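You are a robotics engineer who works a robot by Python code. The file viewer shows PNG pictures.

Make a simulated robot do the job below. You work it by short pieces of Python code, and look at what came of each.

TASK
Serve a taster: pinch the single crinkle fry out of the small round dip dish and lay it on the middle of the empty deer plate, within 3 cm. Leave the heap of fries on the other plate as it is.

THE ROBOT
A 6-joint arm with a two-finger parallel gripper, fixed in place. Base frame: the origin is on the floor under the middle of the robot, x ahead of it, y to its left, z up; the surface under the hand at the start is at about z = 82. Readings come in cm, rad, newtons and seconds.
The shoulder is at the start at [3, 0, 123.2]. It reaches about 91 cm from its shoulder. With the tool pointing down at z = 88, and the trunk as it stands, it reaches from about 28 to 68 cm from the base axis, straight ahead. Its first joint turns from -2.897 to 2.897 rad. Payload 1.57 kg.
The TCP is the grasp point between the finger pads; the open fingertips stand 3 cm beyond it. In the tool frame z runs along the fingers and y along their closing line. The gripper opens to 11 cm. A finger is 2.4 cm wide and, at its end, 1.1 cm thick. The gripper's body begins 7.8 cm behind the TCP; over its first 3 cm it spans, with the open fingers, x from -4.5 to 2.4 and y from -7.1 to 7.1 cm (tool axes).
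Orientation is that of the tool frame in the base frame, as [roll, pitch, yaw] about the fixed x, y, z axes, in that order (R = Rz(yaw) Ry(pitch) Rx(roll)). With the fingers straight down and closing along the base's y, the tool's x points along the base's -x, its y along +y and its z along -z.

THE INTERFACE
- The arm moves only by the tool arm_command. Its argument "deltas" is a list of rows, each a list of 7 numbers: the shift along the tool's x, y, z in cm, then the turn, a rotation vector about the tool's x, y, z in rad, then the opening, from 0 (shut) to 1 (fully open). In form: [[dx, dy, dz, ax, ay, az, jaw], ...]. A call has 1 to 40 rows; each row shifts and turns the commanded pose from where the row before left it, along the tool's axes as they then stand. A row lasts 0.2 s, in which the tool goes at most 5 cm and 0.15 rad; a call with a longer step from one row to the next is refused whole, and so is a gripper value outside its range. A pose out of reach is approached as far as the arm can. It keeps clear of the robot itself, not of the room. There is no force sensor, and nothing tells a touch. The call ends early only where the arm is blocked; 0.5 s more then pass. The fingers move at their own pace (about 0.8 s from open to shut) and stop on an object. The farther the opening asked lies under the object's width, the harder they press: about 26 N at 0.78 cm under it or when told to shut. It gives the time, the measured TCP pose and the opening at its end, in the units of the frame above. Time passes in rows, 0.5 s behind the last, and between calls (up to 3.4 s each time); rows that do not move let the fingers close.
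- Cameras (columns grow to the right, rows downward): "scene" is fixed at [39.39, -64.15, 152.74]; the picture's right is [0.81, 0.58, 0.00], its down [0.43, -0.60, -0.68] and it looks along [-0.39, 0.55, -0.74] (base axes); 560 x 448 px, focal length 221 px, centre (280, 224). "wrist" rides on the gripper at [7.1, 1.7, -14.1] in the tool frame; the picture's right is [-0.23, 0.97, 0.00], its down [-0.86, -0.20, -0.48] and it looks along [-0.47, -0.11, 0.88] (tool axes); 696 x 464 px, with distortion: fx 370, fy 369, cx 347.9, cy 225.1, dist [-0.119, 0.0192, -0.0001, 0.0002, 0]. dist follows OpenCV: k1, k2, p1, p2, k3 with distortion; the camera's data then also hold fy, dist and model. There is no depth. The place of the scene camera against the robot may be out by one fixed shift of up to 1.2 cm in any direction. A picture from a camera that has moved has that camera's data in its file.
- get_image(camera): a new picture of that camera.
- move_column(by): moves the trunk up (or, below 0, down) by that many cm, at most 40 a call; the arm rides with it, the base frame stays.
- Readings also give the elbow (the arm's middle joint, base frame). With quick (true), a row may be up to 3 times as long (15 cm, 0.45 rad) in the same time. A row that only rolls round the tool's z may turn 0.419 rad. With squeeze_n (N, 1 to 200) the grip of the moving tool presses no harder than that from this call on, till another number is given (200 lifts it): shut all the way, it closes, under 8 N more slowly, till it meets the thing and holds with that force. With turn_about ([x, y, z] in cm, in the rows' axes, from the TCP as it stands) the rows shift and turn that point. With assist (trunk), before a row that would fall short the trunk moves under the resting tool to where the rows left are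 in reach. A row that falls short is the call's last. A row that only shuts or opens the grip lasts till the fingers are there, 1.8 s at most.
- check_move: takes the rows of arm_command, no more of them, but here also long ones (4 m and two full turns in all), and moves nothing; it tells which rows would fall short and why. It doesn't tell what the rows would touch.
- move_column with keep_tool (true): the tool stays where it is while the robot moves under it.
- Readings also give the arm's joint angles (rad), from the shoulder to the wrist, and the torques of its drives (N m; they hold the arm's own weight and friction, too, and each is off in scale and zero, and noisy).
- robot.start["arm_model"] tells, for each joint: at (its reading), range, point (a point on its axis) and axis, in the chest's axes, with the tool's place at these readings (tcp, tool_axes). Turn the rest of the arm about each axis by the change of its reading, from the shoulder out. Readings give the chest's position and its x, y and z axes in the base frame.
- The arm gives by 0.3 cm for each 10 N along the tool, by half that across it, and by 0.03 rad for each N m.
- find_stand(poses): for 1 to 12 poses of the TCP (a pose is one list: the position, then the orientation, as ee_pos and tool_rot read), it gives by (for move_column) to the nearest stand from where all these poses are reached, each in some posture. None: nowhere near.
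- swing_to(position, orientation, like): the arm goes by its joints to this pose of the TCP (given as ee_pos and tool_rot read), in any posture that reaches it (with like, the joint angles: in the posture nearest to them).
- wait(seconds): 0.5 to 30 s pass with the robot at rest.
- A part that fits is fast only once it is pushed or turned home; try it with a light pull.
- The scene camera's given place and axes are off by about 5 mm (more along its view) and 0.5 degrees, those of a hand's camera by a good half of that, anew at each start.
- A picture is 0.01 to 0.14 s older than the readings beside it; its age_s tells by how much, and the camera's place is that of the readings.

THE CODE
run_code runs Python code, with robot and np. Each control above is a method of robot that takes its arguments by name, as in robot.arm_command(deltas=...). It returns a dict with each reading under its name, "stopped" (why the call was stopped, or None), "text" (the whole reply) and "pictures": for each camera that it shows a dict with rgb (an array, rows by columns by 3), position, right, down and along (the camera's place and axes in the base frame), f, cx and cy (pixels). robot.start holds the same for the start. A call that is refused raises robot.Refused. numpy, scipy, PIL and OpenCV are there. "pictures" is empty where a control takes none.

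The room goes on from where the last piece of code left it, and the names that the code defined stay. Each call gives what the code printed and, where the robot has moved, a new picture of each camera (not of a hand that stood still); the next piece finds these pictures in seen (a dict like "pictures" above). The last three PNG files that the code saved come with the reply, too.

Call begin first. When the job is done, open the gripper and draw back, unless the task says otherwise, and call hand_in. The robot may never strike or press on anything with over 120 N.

Request:
begin()

```text
The code runs in /workdir/runs/start0.
clock: 0.0
ee_pos: [23.98, -39.66, 105.35]
tool_rot: [3.14, 0.001, 3.141]
width: 10.99
joint angles: [1.084, 0.543, 0.0, 1.862, -0.225, 0.857, -1.309]
joint torques: [0.43, -16.44, 0.33, -5.8, -0.06, 0.03, 0.03]
elbow: [12.92, -18.42, 150.79]
trunk travel left (down, up): [-22.5, 36.5]
chest position: [-0.03, 0.06, 123.19]
chest axes: [[1.0, 0.0002, 0.0], [-0.0002, 1.0, 0.0], [0.0, 0.0, 1.0]]
at 0 s; pictures: scene, wrist
```

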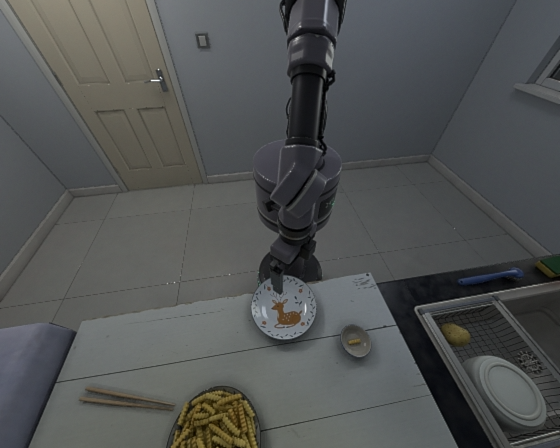

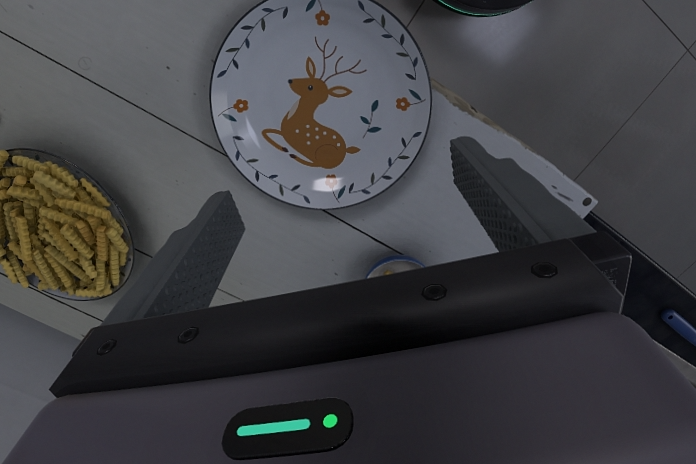

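```python
import numpy as np, cv2
from PIL import Image
s=robot.start
for k,v in s.items():
    if k!='pictures': print(k,v)
for c,p in s['pictures'].items():
    print(c,{k:v for k,v in p.items() if k!='rgb'})
im=s['pictures']['scene']['rgb']
Image.fromarray(im[250:400,230:430]).resize((1200,900),Image.BICUBIC).save('a.png')
```

```text
stopped None
text clock: 0.0
ee_pos: [23.98, -39.66, 105.35]
tool_rot: [3.14, 0.001, 3.141]
width: 10.99
joint angles: [1.084, 0.543, 0.0, 1.862, -0.225, 0.857, -1.309]
joint torques: [0.43, -16.44, 0.33, -5.8, -0.06, 0.03, 0.03]
elbow: [12.92, -18.42, 150.79]
trunk travel left (down, up): [-22.5, 36.5]
chest position: [-0.03, 0.06, 123.19]
chest axes: [[1.0, 0.0002, 0.0], [-0.0002, 1.0, 0.0], [0.0, 0.0, 1.0]]
clock 0.0
ee_pos [23.98, -39.66, 105.35]
tool_rot [3.14, 0.001, 3.141]
width 10.99
joint angles [1.084, 0.543, 0.0, 1.862, -0.225, 0.857, -1.309]
joint torques [0.43, -16.44, 0.33, -5.8, -0.06, 0.03, 0.03]
elbow [12.92, -18.42, 150.79]
trunk travel left (down, up) [-22.5, 36.5]
chest position [-0.03, 0.06, 123.19]
chest axes [[1.0, 0.0002, 0.0], [-0.0002, 1.0, 0.0], [0.0, 0.0, 1.0]]
arm_model {'at': [1.08385, 0.5435, 0.0, 1.86209, -0.22462, 0.85678, -1.30847], 'range': [[-2.86234, 2.86234], [-1.46608, 2.05949], [0.0, 0.0], [0.03491, 2.56563], [-2.86234, 2.86234], [-2.86234, 2.86234], [-3.00197, 3.00197]], 'point': [[3.0, 0.0, -16.19], [3.0, 0.0, 0.0], [5.49, -4.71, 8.81], [12.77, -18.45, 27.49], [17.22, -26.85, 22.42], [23.99, -39.63, 6.45], [23.99, -39.63, -0.55]], 'axis': [[0.0, 0.0, -1.0], [0.8837, 0.468, 0.0], [0.0, 0.0, 0.0], [0.8837, 0.468, 0.0], [0.3142, -0.5932, -0.7412], [0.8362, 0.2247, -0.5002], [-0.0001, 0.0, -1.0]], 'slides': [False, False, False, False, False, False, False], 'tcp': [23.99, -39.63, -17.85], 'tool_axes':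 [[-1.0, -0.0002, 0.0001], [-0.0002, 1.0, 0.0], [-0.0001, 0.0, -1.0]]}
scene {'position': array([ 39.39, -64.15, 152.74]), 'right': array([0.812 , 0.5836, 0.    ]), 'down': array([ 0.4305, -0.599 , -0.6752]), 'along': array([-0.394 ,  0.5483, -0.7377]), 'f': 221.4, 'cx': 280.0, 'cy': 224.0, 'age_s': 0.041}
wrist {'position': array([ 16.83, -37.91, 119.42]), 'right': array([ 2.273e-01,  9.738e-01, -2.000e-04]), 'down': array([ 0.8552, -0.1996,  0.4784]), 'along': array([ 0.4658, -0.109 , -0.8781]), 'f': 370.0, 'cx': 347.9, 'cy': 225.1, 'fy': 369.0, 'dist': array([-1.19e-01,  1.92e-02, -1.00e-04,  2.00e-04,  0.00e+00]), 'model': 'radial', 'age_s': 0.043}
at 0 s; pictures: a.png
```

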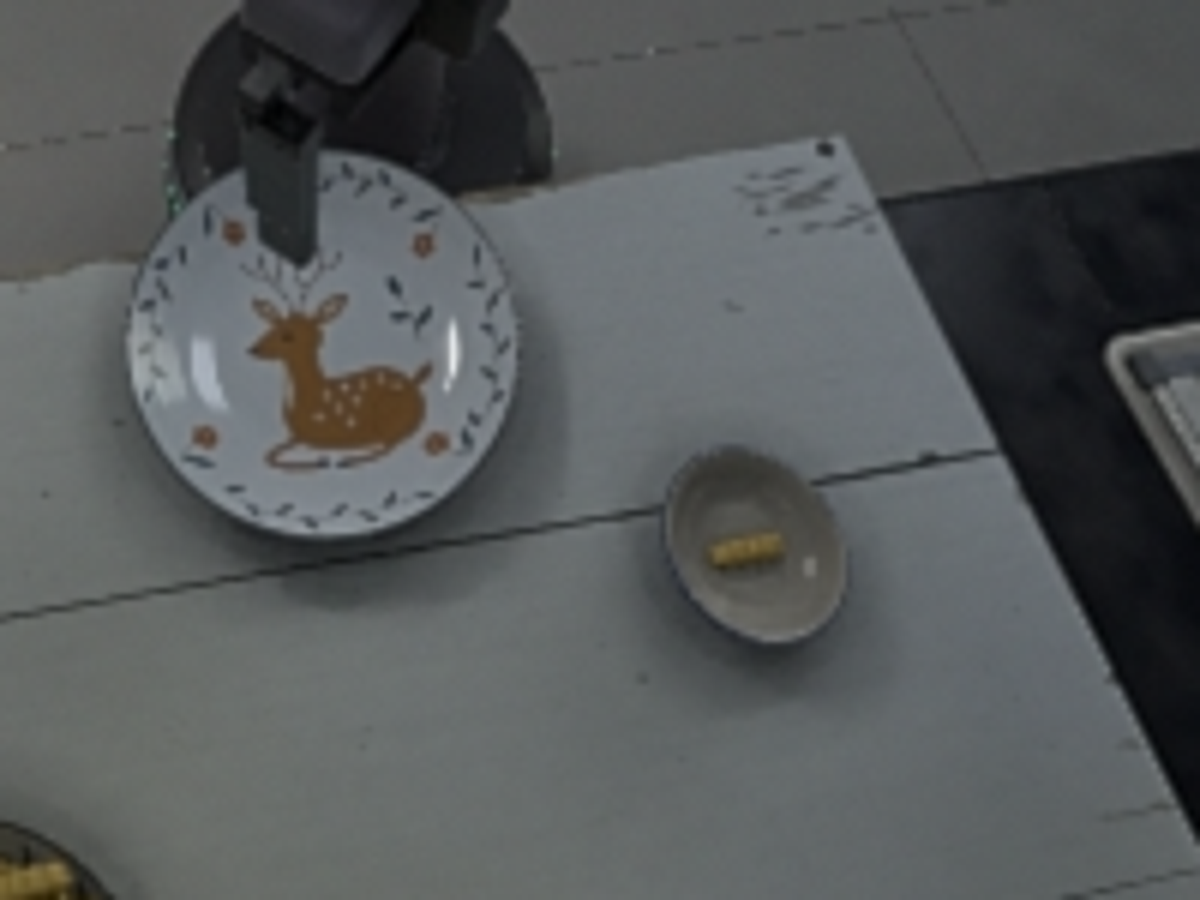

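```python
from scipy.spatial.transform import Rotation as Rot
def ray(p,u,v):
    if 'dist' in p:
        K=np.array([[p['f'],0,p['cx']],[0,p['fy'],p['cy']],[0,0,1.]])
        x,y=cv2.undistortPointsIter(np.array([[[u,v]]],float),K,np.array(p['dist']),None,None,(cv2.TERM_CRITERIA_COUNT|cv2.TERM_CRITERIA_EPS,50,1e-9))[0,0]
    else:
        x,y=(u-p['cx'])/p['f'],(v-p['cy'])/p['f']
    d=np.array(p['along'])+x*np.array(p['right'])+y*np.array(p['down'])
    return np.array(p['position']),d/np.linalg.norm(d)
def onz(p,u,v,z):
    o,d=ray(p,u,v); return o+d*(z-o[2])/d[2]
def proj(p,X):
    X=np.atleast_2d(X)-np.array(p['position'])
    x=X@p['right']/(X@p['along']); y=X@p['down']/(X@p['along'])
    if 'dist' in p:
        k1,k2,p1,p2,k3=p['dist']; r2=x*x+y*y
        g=1+k1*r2+k2*r2*r2
        x,y=x*g+2*p1*x*y+p2*(r2+2*x*x), y*g+p1*(r2+2*y*y)+2*p2*x*y
        return np.c_[p['cx']+p['f']*x,p['cy']+p['fy']*y]
    return np.c_[p['cx']+p['f']*x,p['cy']+p['f']*y]
def tri(lst):
    A=np.zeros((3,3));b=np.zeros(3)
    for p,u,v in lst:
        o,d=ray(p,u,v);M=np.eye(3)-np.outer(d,d);A+=M;b+=M@o
    X=np.linalg.solve(A,b)
    return X,[ (proj(p,X)[0]-[u,v]).round(1) for p,u,v in lst]
S0=s['pictures']['scene'];W0=s['pictures']['wrist']
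for n,(u,v) in dict(fry=(230+747/6,250+551/6),f1=(230+712/6,250+556/6),f2=(230+783/6,250+544/6),dish=(230+756/6,250+545/6),plate=(230+323/6,250+345/6)).items():
    print(n,onz(S0,u-.5,v-.5,82).round(1),onz(S0,u-.5,v-.5,84).round(1))
print(onz(W0,321,100,83),onz(W0,321,100,85))
# flowers
print(tri([(S0,230+234/6-.5,250+232/6-.5),(W0,322.5,17.5)]))
print(tri([(S0,230+424/6-.5,250+244/6-.5),(W0,403,103)]))
print(tri([(S0,230+436/6-.5,250+443/6-.5),(W0,332,182)]))
print(tri([(S0,230+205/6-.5,250+437/6-.5),(W0,241,105.5)]))
```

```text
fry [ 46.2 -36.6  82. ] [ 46.  -37.4  84. ]
f1 [ 44.9 -37.8  82. ] [ 44.8 -38.6  84. ]
f2 [ 47.5 -35.3  82. ] [ 47.3 -36.1  84. ]
dish [ 46.5 -36.1  82. ] [ 46.3 -36.9  84. ]
plate [ 23.7 -40.4  82. ] [ 24.1 -41.1  84. ]
[ 22.23973194 -41.82926443  83.        ] [ 21.94265715 -41.61403848  85.        ]
(array([ 15.92369906, -39.34057697,  84.36575796]), [array([-2.3, -0.1]), array([6.8, 6.5])])
(array([ 24.76891981, -33.62552547,  83.33794863]), [array([-2.3,  0.8]), array([7.3, 4.2])])
(array([ 30.98099914, -42.28212187,  83.67982041]), [array([-2.3,  0.6]), array([6. , 3.6])])
(array([ 21.36869097, -48.7338939 ,  84.11904252]), [array([-2.5, -0.2]), array([6.5, 5.3])])
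at 0 s; pictures: none, as the robot has not moved
```

```python
cur=dict(pos=np.array(s['ee_pos'],float),R=Rot.from_euler('xyz',s['tool_rot']),jaw=1.0)
def upd(r):
    cur['pos']=np.array(r['ee_pos'],float);cur['R']=Rot.from_euler('xyz',r['tool_rot']);cur['last']=r
def Rdown(yaw_deg): # yaw about base z, 0 = start pose
    return Rot.from_euler('z',yaw_deg,degrees=True)*Rot.from_matrix(np.diag([-1.,1,-1]))
def rows_to(pos,R=None,jaw=None,step=2.5,astep=0.1,p0=None,R0=None):
    p0=cur['pos'] if p0 is None else p0; R0=cur['R'] if R0 is None else R0
    R=R0 if R is None else R; jaw=cur['jaw'] if jaw is None else jaw
    pos=np.array(pos,float); rv=(R0.inv()*R).as_rotvec()
    n=int(max(1,np.ceil(np.linalg.norm(pos-p0)/step),np.ceil(np.linalg.norm(rv)/astep)))
    rows=[]
    for i in range(n):
        Ri=R0*Rot.from_rotvec(rv*i/n)
        rows.append([float(x) for x in list(Ri.inv().apply((pos-p0)/n))+list(rv/n)+[jaw]])
    return rows
def go(pos,R=None,jaw=None,step=2.5,astep=0.1,**kw):
    rows=rows_to(pos,R,jaw,step,astep)
    r=robot.arm_command(deltas=rows,**kw); upd(r)
    if jaw is not None: cur['jaw']=jaw
    print('->',r['ee_pos'],r['tool_rot'],'w',r['width'],'stopped',r['stopped'],'q',r['joint angles'],'tq',r['joint torques'])
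    return r
print(robot.check_move(deltas=rows_to([44,-37,101],Rdown(0)))['text'])
r=go([44,-37,101],Rdown(0))
print(r['text'])
```

```text
every row is in reach
-> [43.95, -36.87, 100.81] [-3.141, -0.006, -3.141] w 10.99 stopped None q [0.731, 0.864, 0.0, 1.4, -0.281, 1.031, -1.005] tq [1.35, -21.42, 0.11, -6.67, -0.04, 0.1, -0.05]
clock: 2.2
ee_pos: [43.95, -36.87, 100.81]
tool_rot: [-3.141, -0.006, -3.141]
width: 10.99
joint angles: [0.731, 0.864, 0.0, 1.4, -0.281, 1.031, -1.005]
joint torques: [1.35, -21.42, 0.11, -6.67, -0.04, 0.1, -0.05]
elbow: [24.08, -19.13, 142.67]
joints allow a turn about the tool's z of: [4.014, -1.92]
trunk travel left (down, up): [-22.5, 36.5]
chest position: [0.01, 0.06, 123.19]
chest axes: [[1.0, -0.0001, -0.0004], [0.0001, 1.0, 0.0], [0.0004, 0.0, 1.0]]
at 2 s; pictures: scene, wrist
```

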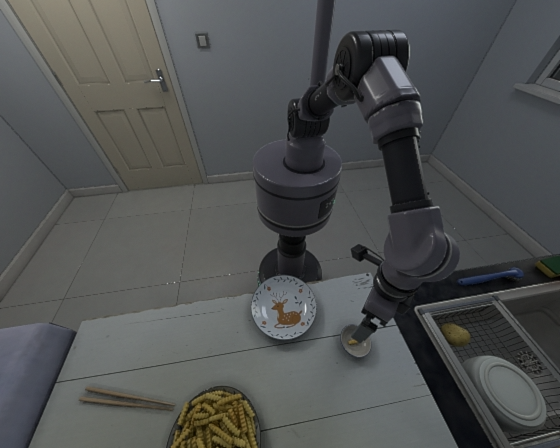

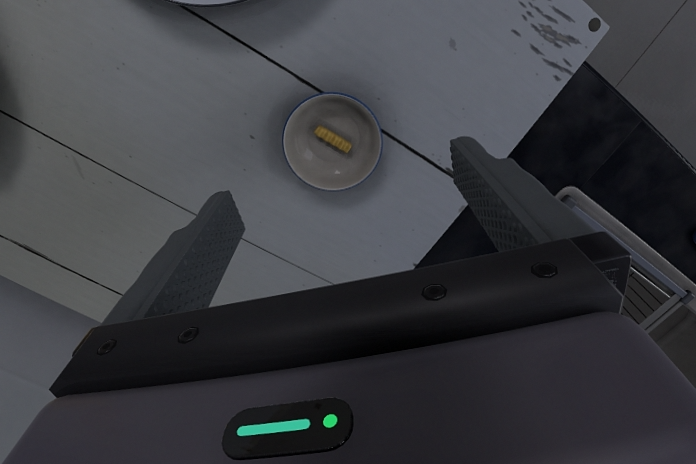

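```python
W1=seen['wrist'];S1=seen['scene']
def crop(p,u0,v0,u1,v1,k,name,gain=1.5):
    im=np.clip(p['rgb'][v0:v1,u0:u1].astype(float)*gain,0,255).astype(np.uint8)
    Image.fromarray(im).resize(((u1-u0)*k,(v1-v0)*k),Image.BICUBIC).save(name)
crop(W1,270,80,400,200,8,'a.png')
print(onz(W1,333.5,139.5,83),onz(W1,317,130,83),onz(W1,350,149,83))
r=go([47,-36,95],Rdown(45))
W2=robot.get_image(camera='wrist')['pictures']['wrist']
crop(W2,250,60,450,260,5,'b.png')
```

```text
[ 45.14403917 -38.36488086  83.        ] [ 43.99183971 -39.55750449  83.        ] [ 46.31619685 -37.14606599  83.        ]
-> [47.06, -36.14, 95.17] [-3.14, 0.0, -2.356] w 10.99 stopped None q [0.686, 1.016, 0.0, 1.295, -0.257, 0.969, -1.728] tq [0.25, -22.08, 0.17, -5.99, 0.01, -0.02, 0.03]
at 4 s; pictures: scene, wrist, a.png, b.png
```

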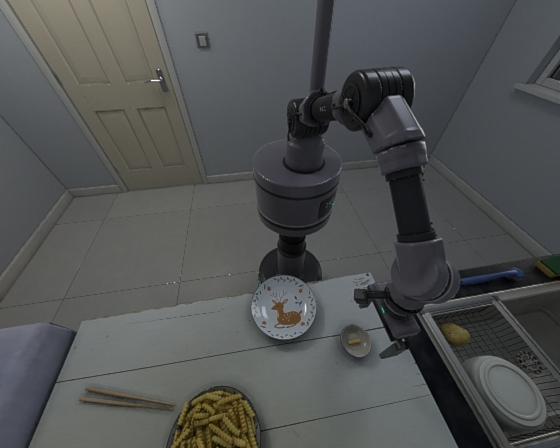

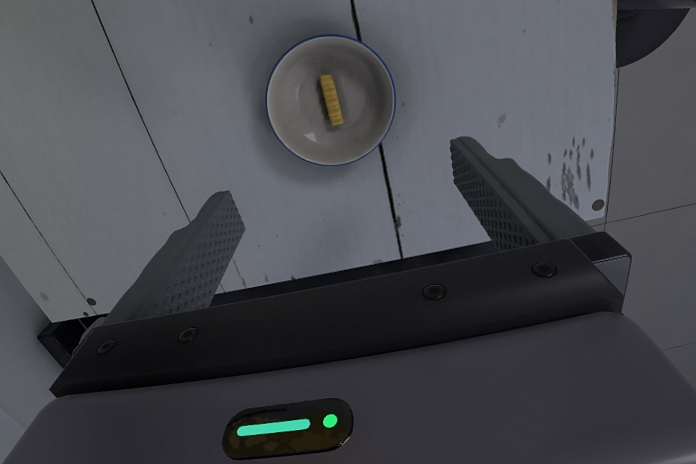

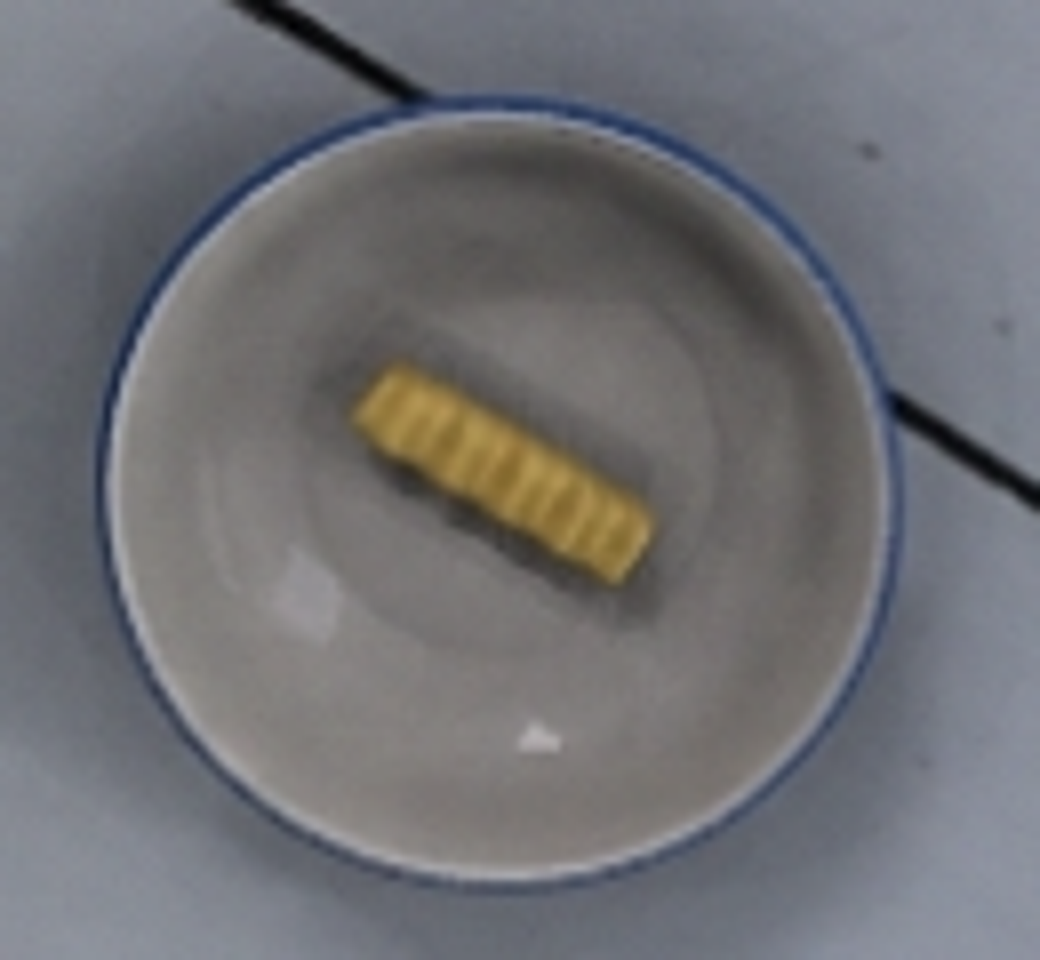

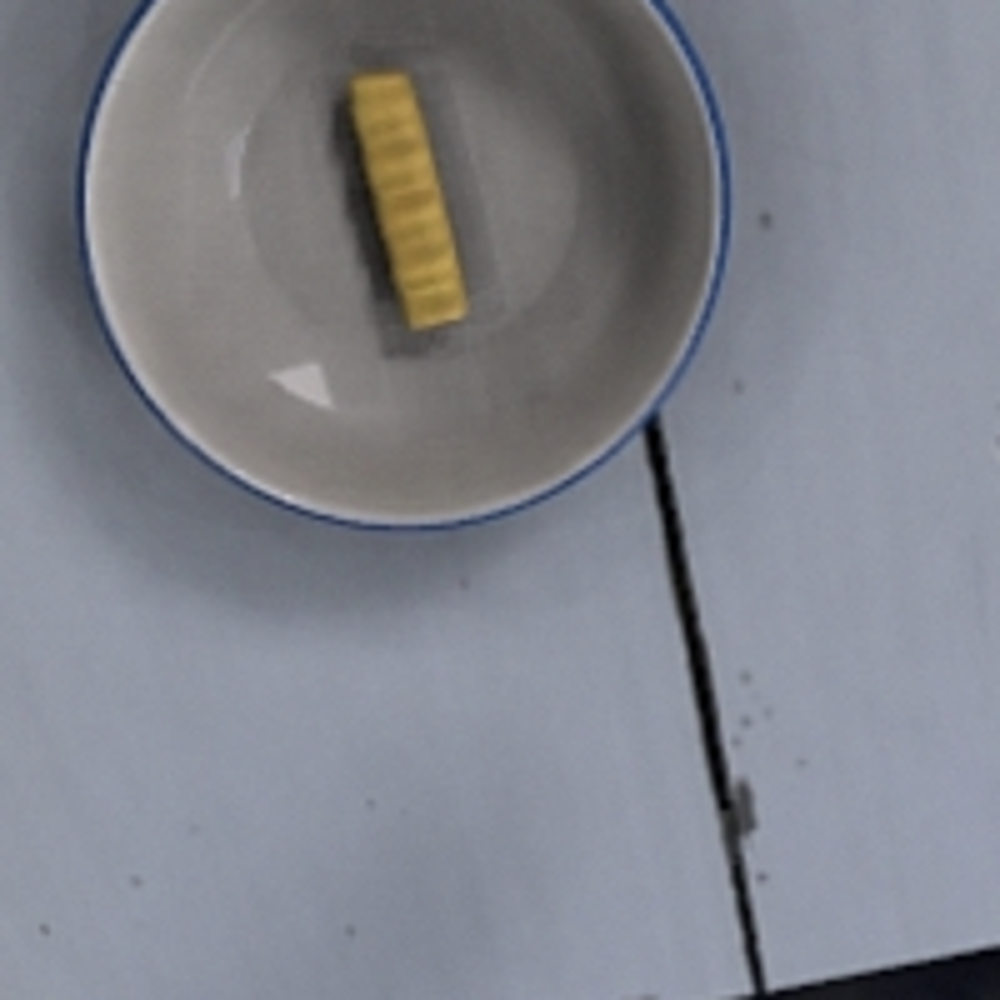

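```python
views=[W1,W2]
for pos,yaw in [([41.5,-41.5,95],45),([42.5,-32.5,95],45),([50.5,-40,95],45),([46,-37,94],90),([45.5,-38,93],45)]:
    go(pos,Rdown(yaw))
    robot.wait(seconds=0.5)
    views.append(robot.get_image(camera='wrist')['pictures']['wrist'])
tiles=[]
for p in views:
    u,v=proj(p,[45.1,-38.3,83.2])[0]; print(round(u),round(v))
Image.fromarray(np.vstack([np.hstack([views[2]['rgb'],views[3]['rgb']]),np.hstack([views[4]['rgb'],views[5]['rgb']])])).save('a.png')
```

```text
-> [41.36, -41.44, 94.98] [-3.14, 0.001, -2.357] w 10.99 stopped None q [0.824, 1.007, 0.0, 1.321, -0.248, 0.946, -1.861] tq [0.46, -22.03, 0.45, -6.23, -0.08, -0.01, -0.02]
-> [42.46, -32.52, 95.01] [-3.136, -0.001, -2.361] w 10.99 stopped None q [0.686, 0.881, 0.0, 1.602, -0.201, 0.757, -1.663] tq [0.23, -20.48, 0.31, -5.21, 0.05, 0.0, -0.05]
-> [50.68, -39.8, 94.99] [3.133, -0.002, -2.348] w 10.99 stopped None q [0.696, 1.194, 0.0, 0.916, -0.337, 1.223, -1.824] tq [0.8, -23.97, 0.05, -6.95, 0.0, 0.06, 0.03]
-> [46.1, -37.16, 94.03] [-3.135, 0.0, -1.576] w 10.99 stopped None q [0.714, 1.035, 0.0, 1.3, -0.241, 0.934, -2.532] tq [0.34, -22.38, 0.38, -5.96, 0.05, -0.02, -0.03]
-> [45.45, -37.86, 92.96] [3.139, -0.002, -2.352] w 10.99 stopped None q [0.73, 1.063, 0.0, 1.283, -0.248, 0.932, -1.765] tq [0.09, -22.39, 0.35, -6.19, -0.05, 0.06, -0.07]
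334 139
335 99
356 203
258 130
408 88
359 124
343 145
at 15 s; pictures: scene, wrist, a.png
```

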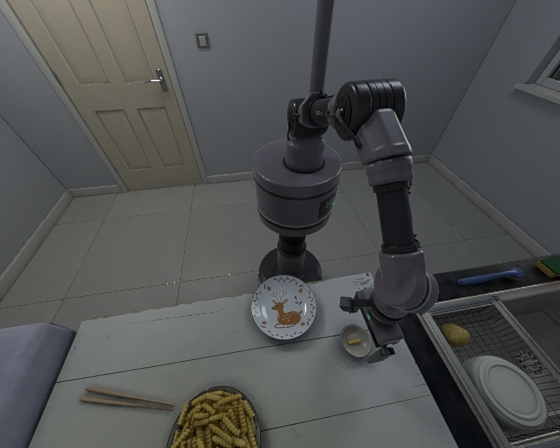

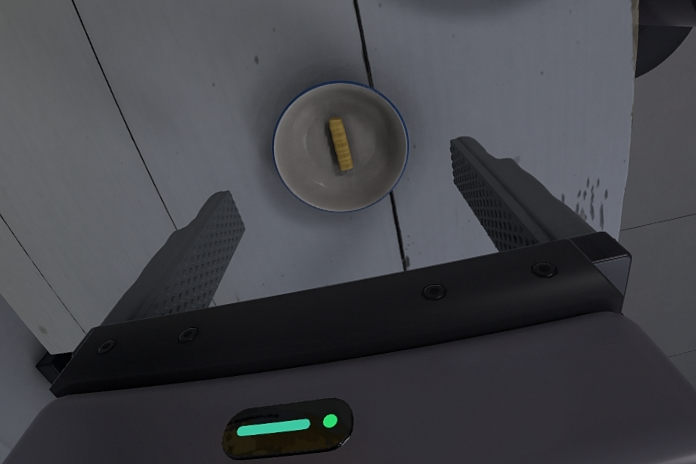

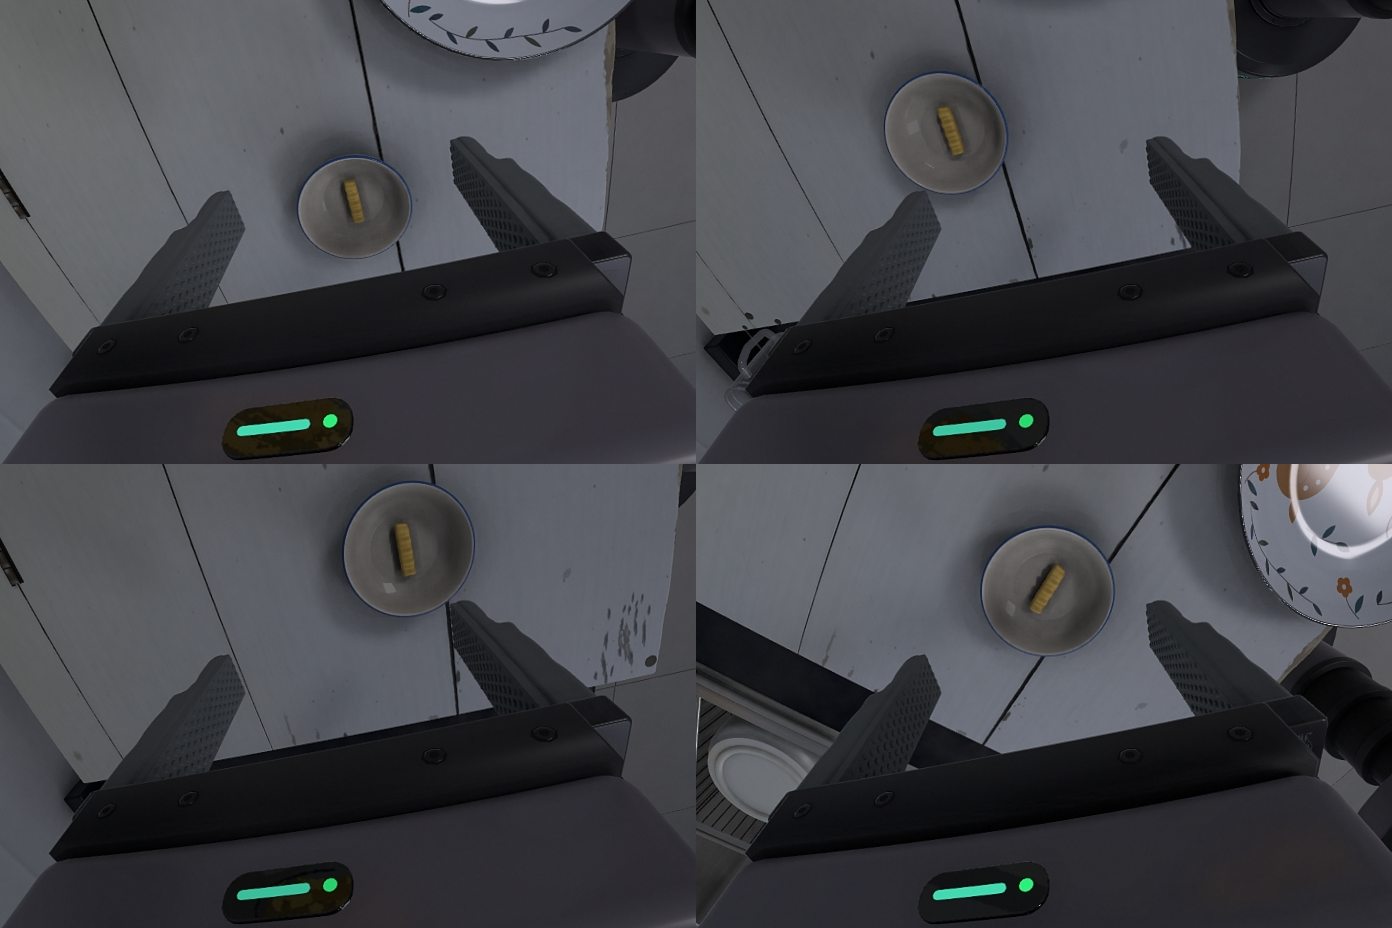

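```python
from scipy.optimize import least_squares
from scipy import ndimage as ndi
def frymask(p,X=[45.1,-38.3,83.2],rad=45):
    im=p['rgb'].astype(float); u,v=proj(p,X)[0]
    yy,xx=np.mgrid[:im.shape[0],:im.shape[1]]
    d=(im[...,0]-im[...,2])
    roi=(xx-u)**2+(yy-v)**2<rad**2
    th=0.5*(np.percentile(d[roi],98)+np.median(d[roi]))
    m=(d>th*0.85)&roi
    l,n=ndi.label(m); k=np.argmax(np.bincount(l.ravel())[1:])+1
    return l==k
fc=[];rims=[]
for p in views:
    m=frymask(p); yy,xx=np.nonzero(m); fc.append((xx.mean(),yy.mean()))
    im=p['rgb'].astype(float); u,v=fc[-1]
    Y,Xx=np.mgrid[:464,:696]
    b=(im[...,2]-im[...,0])/(im.sum(2)+10)
    mm=(b>0.17)&((Xx-u)**2+(Y-v)**2<85**2)&(im[...,2]>45)
    rims.append(np.c_[Xx[mm],Y[mm]]); print(np.round(fc[-1],1),m.sum(),mm.sum())
print(tri([(p,*c) for p,c in zip(views,fc)]))
# table specks
def specks(p):
    g=p['rgb'].astype(float).mean(2)
    d=ndi.gaussian_filter(g,4)-ndi.gaussian_filter(g,1.0)
    mx=(d==ndi.maximum_filter(d,9))&(d>2.5)
    out=[]
    for v,u in zip(*np.nonzero(mx)):
        if 4<v<459 and 4<u<691:
            w=np.clip(d[v-3:v+4,u-3:u+4]-d[v,u]*.4,0,None); cy,cx=ndi.center_of_mass(w); out.append((u-3+cx,v-3+cy))
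    return np.array(out)
sp=[specks(p) for p in views]
for uv in [(403,103.5),(397.5,137),(343,176.5),(248.5,19.5),(502,120),(597.5,205)]:
    X=onz(views[1],*uv,82); obs=[]
    for p,q in zip(views,sp):
        pr=proj(p,X)[0]; dd=np.linalg.norm(q-pr,axis=1); i=dd.argmin()
        if dd[i]<9: obs.append((p,*q[i]))
    if len(obs)>2: print(uv,len(obs),tri(obs))
```

```text
[332.7 138.5] 430 143
[331.3  99.1] 670 363
[353.8 200.5] 502 271
[254.6 129.8] 668 310
[405.   84.8] 705 295
[351.3 124.9] 693 374
[340.6 143.2] 710 397
(array([ 45.26796538, -38.44971462,  82.74832028]), [array([0.3, 1.8]), array([ 0.4, -0.4]), array([-0.2,  0.9]), array([ 2., -0.]), array([-0.9,  2.9]), array([ 4.6, -3.7]), array([-0.9,  0.4])])
(403, 103.5) 7 (array([ 42.87523911, -33.87879157,  81.69323396]), [array([-0.7,  1.4]), array([ 0.4, -1.7]), array([-0.1,  0.4]), array([ 1.3, -1.3]), array([ 0.2, -4.5]), array([-4.1,  5.6]), array([-0.9, -0.6])])
(397.5, 137) 7 (array([ 45.31534379, -32.67376133,  81.07903071]), [array([0.1, 1.8]), array([-0.6, -0.9]), array([-0.8,  0.1]), array([ 1.5, -1.1]), array([0.6, 5.7]), array([ 4.6, -1.5]), array([-2.1, -0.9])])
(343, 176.5) 6 (array([ 50.24199706, -34.55044071,  81.14278728]), [array([0.6, 1.6]), array([ 0.1, -1. ]), array([ 1. , -0.9]), array([-1.2,  1.5]), array([ 4.1, -4.2]), array([0.2, 4.3])])
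(248.5, 19.5) 5 (array([ 43.61287524, -45.86256033,  81.57823211]), [array([-0.1,  1.7]), array([ 0.4, -1.4]), array([-0.2,  0.7]), array([ 1.9, -0.5]), array([-0.6, -0.2])])
(502, 120) 7 (array([ 39.92574898, -26.71206407,  81.14407769]), [array([0.6, 4.7]), array([-2.1,  2. ]), array([ 2.3, -2.9]), array([-0.1,  1.5]), array([-0.4, -2.2]), array([ 2.3, -2.2]), array([2.8, 1.5])])
(597.5, 205) 5 (array([ 40.42703328, -14.11320258,  81.00917395]), [array([ 1.1, -2.2]), array([ 2.1, -3.5]), array([-4.2, -0.4]), array([ 0.5, -1.7]), array([-3.8,  4.2])])
at 15 s; pictures: none, as the robot has not moved
```

```python
def adj(p,m,e=np.zeros(6)):
    # m: mount error in camera axes (3 shift, 3 rot); e: per-view error
    A=np.c_[p['right'],p['down'],p['along']]
    U,_,Vt=np.linalg.svd(A);A=U@Vt
    t=m+e
    A2=A@Rot.from_rotvec(t[3:]).as_matrix()
    q=dict(p);q['position']=np.array(p['position'])+A@t[:3];q['right'],q['down'],q['along']=A2.T
    return q
def onz_many(p,uv,z):
    K=np.array([[p['f'],0,p['cx']],[0,p['fy'],p['cy']],[0,0,1.]])
    xy=cv2.undistortPointsIter(np.array(uv,float).reshape(-1,1,2),K,np.array(p['dist']),None,None,(3,30,1e-9))[:,0]
    d=p['along']+xy[:,:1]*p['right']+xy[:,1:]*p['down']
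    o=np.array(p['position']);return o+d*((z-o[2])/d[:,2:])
# gripper mask
gm=np.zeros((464,696),np.uint8)
cv2.fillPoly(gm,[np.array([(0,464),(40,385),(85,315),(160,230),(215,180),(240,185),(255,230),(225,292),(480,238),(440,175),(440,130),(475,128),(530,155),(600,222),(640,245),(640,305),(696,350),(696,464)])],1)
# ortho views of the table
res=0.05;x0,y0=25,-60
gx,gy=np.meshgrid(np.arange(x0,65,res),np.arange(y0,-10,res))
def ortho(p,z):
    uv=proj(p,np.c_[gx.ravel(),gy.ravel(),np.full(gx.size,z)]).astype(np.float32).reshape(*gx.shape,2)
    im=cv2.remap(p['rgb'],uv[...,0],uv[...,1],cv2.INTER_CUBIC)
    m=cv2.remap(1-gm,uv[...,0],uv[...,1],cv2.INTER_NEAREST)
    return im*m[...,None]
o=[ortho(p,81.3) for p in views]
Image.fromarray(np.clip(np.vstack([np.hstack([o[0],o[2],o[3]]),np.hstack([o[4],o[5],o[6]])])*1.8,0,255).astype(np.uint8)).resize((1800,1500)).save('a.png')
```

```text
at 15 s; pictures: a.png
```

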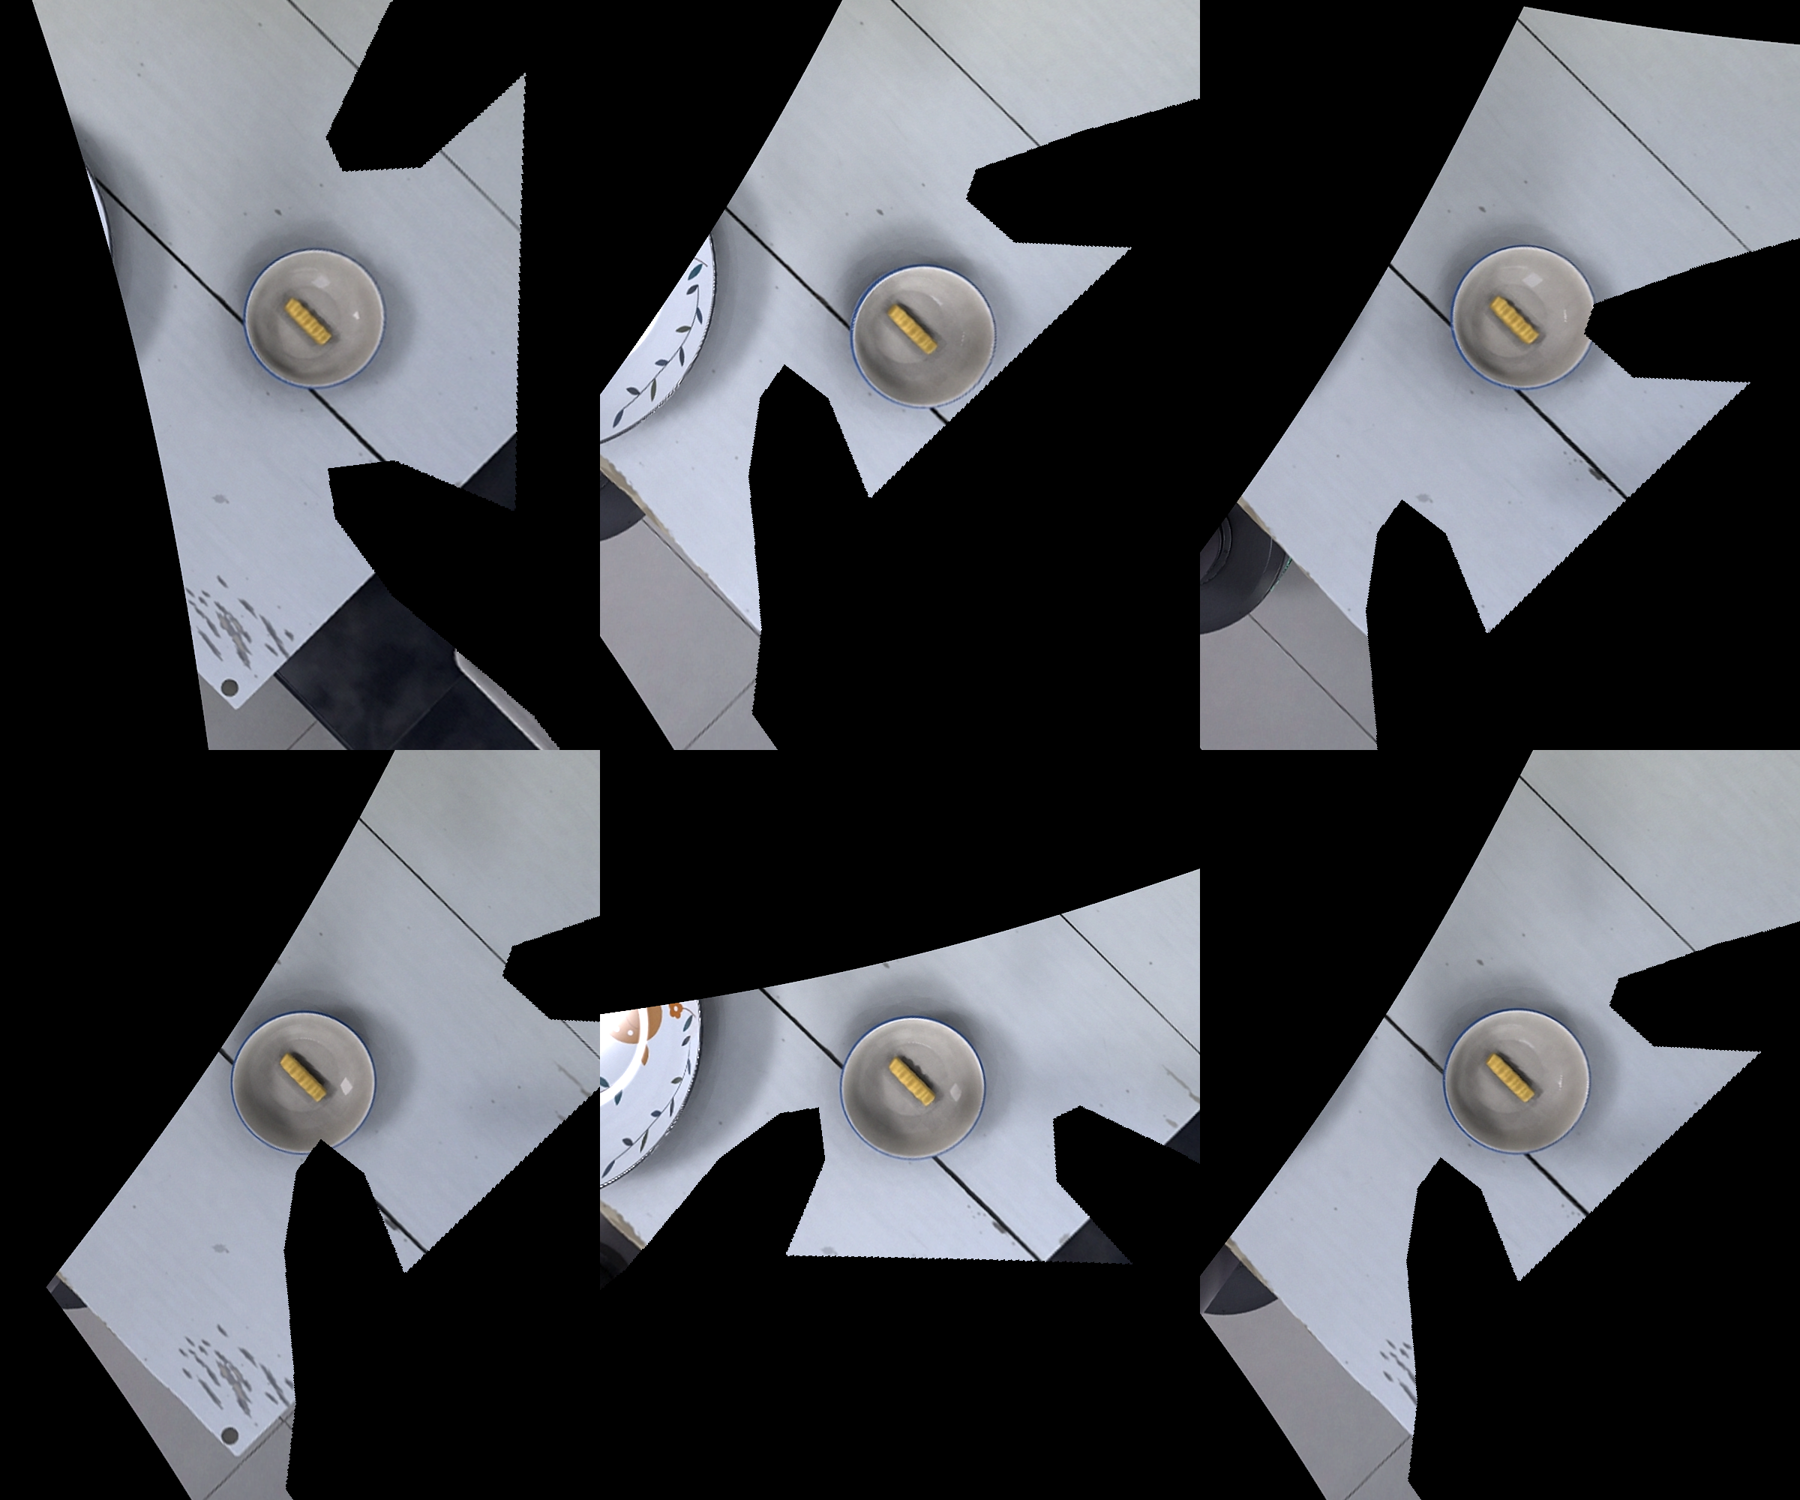

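```python
def hp(im):
    g=im.astype(np.float32).mean(2); return ndi.gaussian_filter(g,1.0)-ndi.gaussian_filter(g,6)
def valid(im): return ndi.binary_erosion(im.sum(2)>0,iterations=20)
H=[hp(i) for i in o];V=[valid(i) for i in o]
notdish=((gx-45.6)**2+(gy+38.1)**2>6.8**2)&((gx-22.5)**2+(gy+41.5)**2>12.5**2)&(gx+gy<30)&(gy-gx<-54.5)
tracks=[]
used=np.zeros_like(notdish)
for ref in [1,6,2,3]:
    mask=(V[ref]&notdish&~used).astype(np.uint8)
    pts=cv2.goodFeaturesToTrack(H[ref],40,0.003,20,mask=mask,blockSize=7)
    for (u,v) in pts[:,0].astype(int):
        if u<30 or v<30 or u>770 or v>970: continue
        T=H[ref][v-12:v+13,u-12:u+13]; ob={}
        for j in range(len(views)):
            if not V[j][v,u]: continue
            c=cv2.matchTemplate(H[j][v-26:v+27,u-26:u+27],T,cv2.TM_CCOEFF_NORMED)
            b,a=np.unravel_index(c.argmax(),c.shape)
            c2=c.copy();c2[max(0,b-4):b+5,max(0,a-4):a+5]=-1
            if c.max()>0.7 and c2.max()<c.max()-0.15 and 0<a<28 and 0<b<28:
                da=.5*(c[b,a-1]-c[b,a+1])/(c[b,a-1]-2*c[b,a]+c[b,a+1]);db=.5*(c[b-1,a]-c[b+1,a])/(c[b-1,a]-2*c[b,a]+c[b+1,a])
                ob[j]=proj(views[j],[x0+res*(u+a+da-14),y0+res*(v+b+db-14),81.3])[0]
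        if len(ob)>=3:
            tracks.append(((x0+res*u,y0+res*v),ob)); used[v-15:v+15,u-15:u+15]=True
print(len(tracks),[sum(j in t[1] for t in tracks) for j in range(7)])
N=len(views);nt=len(tracks)
def unpack(x):
    return x[:6],x[6:6+6*N].reshape(N,6),x[6+6*N],x[7+6*N:10+6*N],x[10+6*N:14+6*N],x[14+6*N:].reshape(-1,2)
def resid(x):
    m,e,zt,F,C,P=unpack(x);out=[m[:3]/0.25,m[3:]/0.005,(e[:,:3]/0.04).ravel(),(e[:,3:]/0.002).ravel()]
    for j,p in enumerate(views):
        q=adj(p,m,e[j])
        idx=[i for i in range(nt) if j in tracks[i][1]]
        out.append(((proj(q,np.c_[P[idx],np.full(len(idx),zt)])-np.array([tracks[i][1][j] for i in idx]))/0.4).ravel())
        out.append((proj(q,F)[0]-fc[j])/0.5)
        X=onz_many(q,rims[j][::6],C[2]); out.append((np.linalg.norm(X[:,:2]-C[:2],axis=1)-C[3])/0.1)
    return np.concatenate(out)
xi=np.r_[np.zeros(6+6*N),81.3,45.3,-38.4,82.7,45.3,-38.4,85,4.2,np.array([t[0] for t in tracks]).ravel()]
sol=least_squares(resid,xi,loss='soft_l1',x_scale='jac')
m,e,zt,F,C,P=unpack(sol.x)
np.set_printoptions(suppress=True,precision=4,linewidth=150)
print('mount',m,'\n',e,'\ntable',zt,'fry',F,'rim',C,'rms',np.sqrt(np.mean(sol.fun**2)))
sd=np.sqrt(np.diag(np.linalg.inv(sol.jac.T@sol.jac)));print(sd[:6],sd[6+6*N:14+6*N])
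```

```text
30 [17, 24, 10, 16, 19, 3, 18]
mount [ 0.3063  0.1363  0.0604 -0.0048  0.0025  0.0054] 
 [[ 0.0018 -0.03   -0.0331  0.0041 -0.0009  0.0002]
 [ 0.0186 -0.0162 -0.0329  0.0017 -0.0011  0.0008]
 [-0.0069  0.0313  0.0358 -0.0034  0.0004 -0.0011]
 [-0.0053 -0.001   0.0395  0.0001  0.0005 -0.0001]
 [-0.0074  0.0444 -0.0012 -0.0023  0.0009 -0.0002]
 [ 0.0508 -0.016  -0.0399  0.0003  0.0022  0.001 ]
 [-0.0339  0.0035  0.0368 -0.0009 -0.0011  0.0001]] 
table 81.97476123929648 fry [ 45.1675 -38.0348  83.2687] rim [ 45.189  -38.0187  84.9473   4.1623] rms 0.4096195518498949
[0.0975 0.164  0.2406 0.0031 0.003  0.0048] [0.3207 0.0836 0.1008 0.3216 0.0812 0.0982 0.3081 0.0262]
at 15 s; pictures: none, as the robot has not moved
```

```python
r=go([45.2,-38.05,91],Rdown(45),jaw=0.2)
r=robot.arm_command(deltas=[[0,0,0,0,0,0,0.2]]*3);upd(r);print(r['text'])
W3=robot.get_image(camera='wrist')['pictures']['wrist']
def overlay(p,r,name,box=(270,110,420,260),k=7,pts=None,gain=1.9):
    q=adj(p,m);u0,v0,u1,v1=box
    im=np.clip(p['rgb'][v0:v1,u0:u1].astype(float)*gain,0,255).astype(np.uint8)
    im=cv2.resize(im,None,fx=k,fy=k,interpolation=cv2.INTER_CUBIC)
    R=Rot.from_euler('xyz',r['tool_rot']);t=np.array(r['ee_pos']);w=r['width']/2
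    for qq,col in((q,(255,0,0)),(p,(0,255,255))):
        for sg in(1,-1):
            L=np.array([[1.2,sg*w,3],[-1.2,sg*w,3],[-1.2,sg*(w+1.1),3],[1.2,sg*(w+1.1),3]])
            uv=(proj(qq,R.apply(L)+t)-[u0,v0]+.5)*k
            cv2.polylines(im,[uv.astype(np.int32)],True,col,1)
    if pts is not None:
        for uv in (proj(q,pts)-[u0,v0]+.5)*k: cv2.circle(im,tuple(uv.astype(int)),3,(0,255,0),-1)
    Image.fromarray(im).save(name)
overlay(W3,r,'a.png',pts=[F])
```

```text
-> [45.21, -38.12, 90.88] [3.139, -0.002, -2.362] w 2.24 stopped None q [0.735, 1.1, 0.0, 1.274, -0.237, 0.899, -1.751] tq [0.36, -22.67, 0.31, -5.76, 0.03, -0.02, -0.01]
clock: 16.4
ee_pos: [45.22, -38.13, 90.88]
tool_rot: [3.139, -0.002, -2.362]
width: 2.24
joint angles: [0.735, 1.1, 0.0, 1.274, -0.237, 0.899, -1.751]
joint torques: [0.44, -22.42, 0.17, -5.85, -0.03, 0.04, 0.02]
elbow: [26.82, -21.62, 135.51]
joints allow a turn about the tool's z of: [4.712, -1.222]
trunk travel left (down, up): [-22.5, 36.5]
chest position: [-0.03, 0.06, 123.19]
chest axes: [[1.0, 0.0, 0.0], [0.0, 1.0, 0.0], [0.0, 0.0, 1.0]]
at 16 s; pictures: scene, wrist, a.png
```

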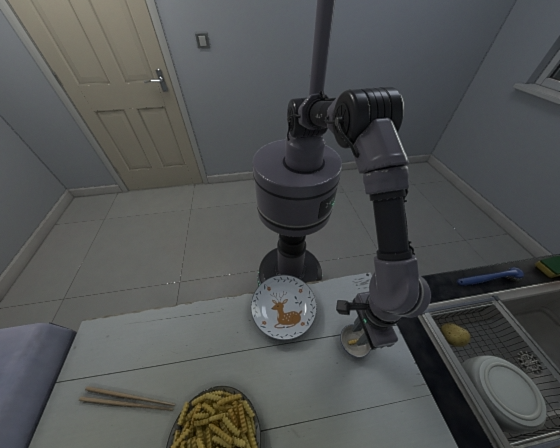

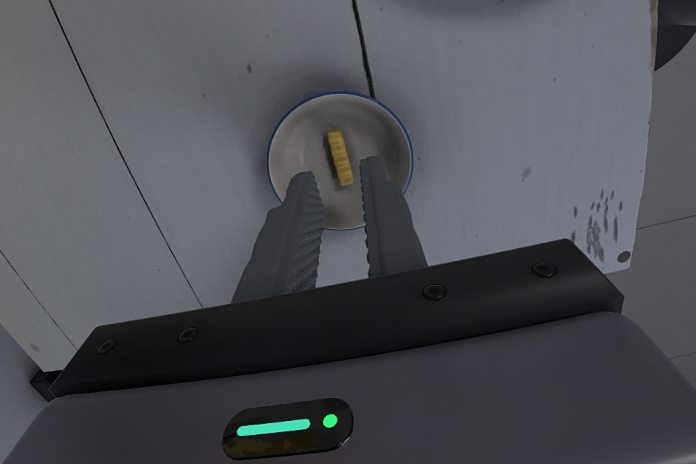

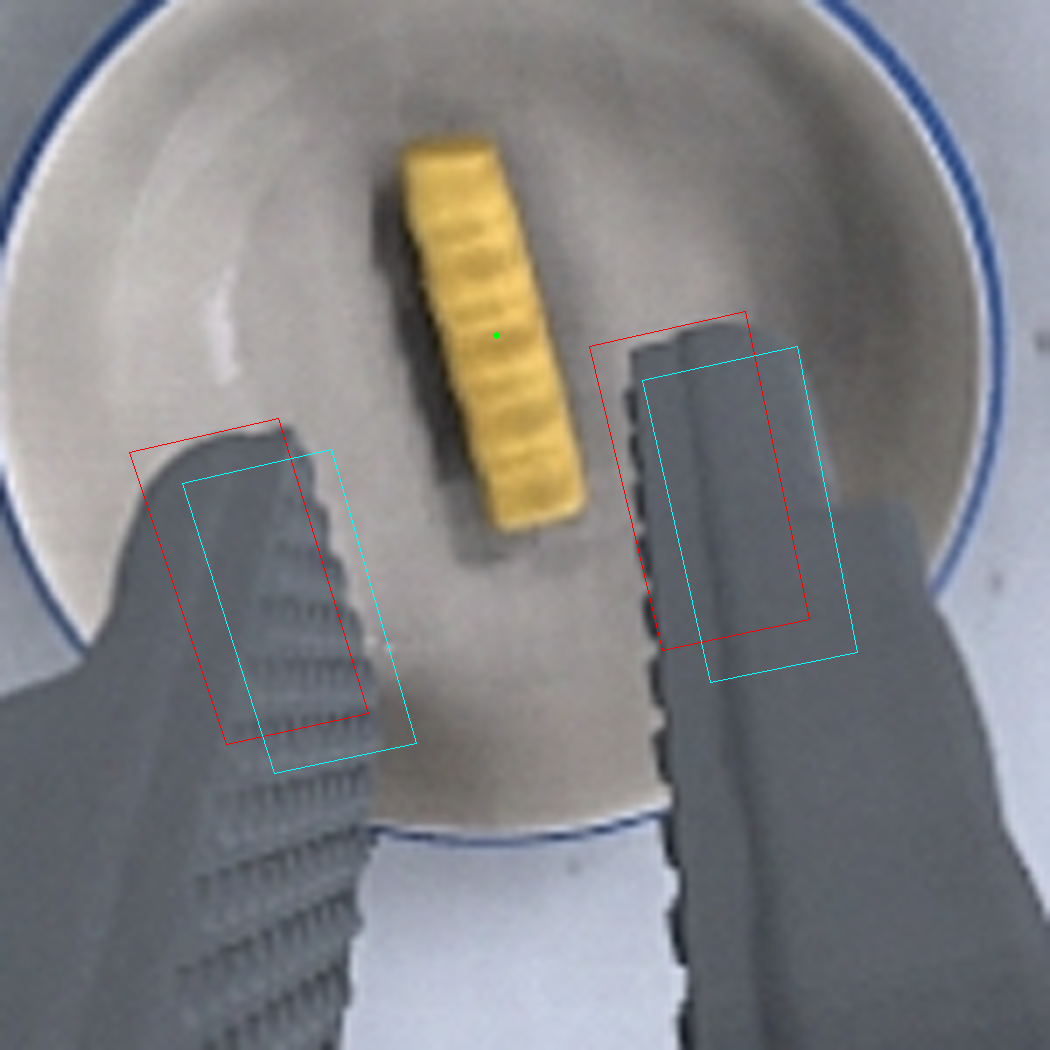

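```python
views.append(W3)
go([45.2,-38.05,93],Rdown(45))
for pos in ([35.3,-28.1,92],[50,-44,92.5]):
    print(robot.check_move(deltas=rows_to(pos,Rdown(45)))['text'])
    go(pos,Rdown(45)); robot.wait(seconds=0.5)
    views.append(robot.get_image(camera='wrist')['pictures']['wrist'])
for p,n in zip(views[-2:],'ab'):
    u,v=proj(adj(p,m),F)[0].astype(int); print(u,v); crop(p,u-70,max(v-70,0),u+70,v+70,7,n+'.png',1.9)
a=views[6]['rgb']
Image.fromarray(np.clip(np.hstack([cv2.resize(a[175:235,200:260],None,fx=10,fy=10,interpolation=cv2.INTER_CUBIC),cv2.resize(a[125:185,435:495],None,fx=10,fy=10,interpolation=cv2.INTER_CUBIC)])*2.,0,255).astype(np.uint8)).save('c.png')
```

```text
-> [45.14, -38.03, 93.13] [-3.134, 0.005, -2.352] w 2.24 stopped None q [0.738, 1.044, 0.0, 1.312, -0.23, 0.904, -1.772] tq [0.0, -22.08, 0.35, -6.1, -0.11, 0.03, 0.01]
every row is in reach
-> [35.32, -28.1, 91.94] [-3.139, 0.001, -2.353] w 2.24 stopped None q [0.717, 0.808, 0.0, 1.944, -0.115, 0.447, -1.616] tq [0.08, -17.61, 0.31, -3.85, -0.08, -0.03, -0.03]
every row is in reach
-> [49.92, -43.91, 92.4] [3.134, -0.003, -2.36] w 2.24 stopped None q [0.752, 1.351, 0.0, 0.667, -0.379, 1.335, -1.909] tq [0.32, -24.51, 0.11, -7.29, -0.04, 0.09, -0.02]
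145 198
457 136
at 22 s; pictures: scene, wrist, a.png, b.png, c.png
```

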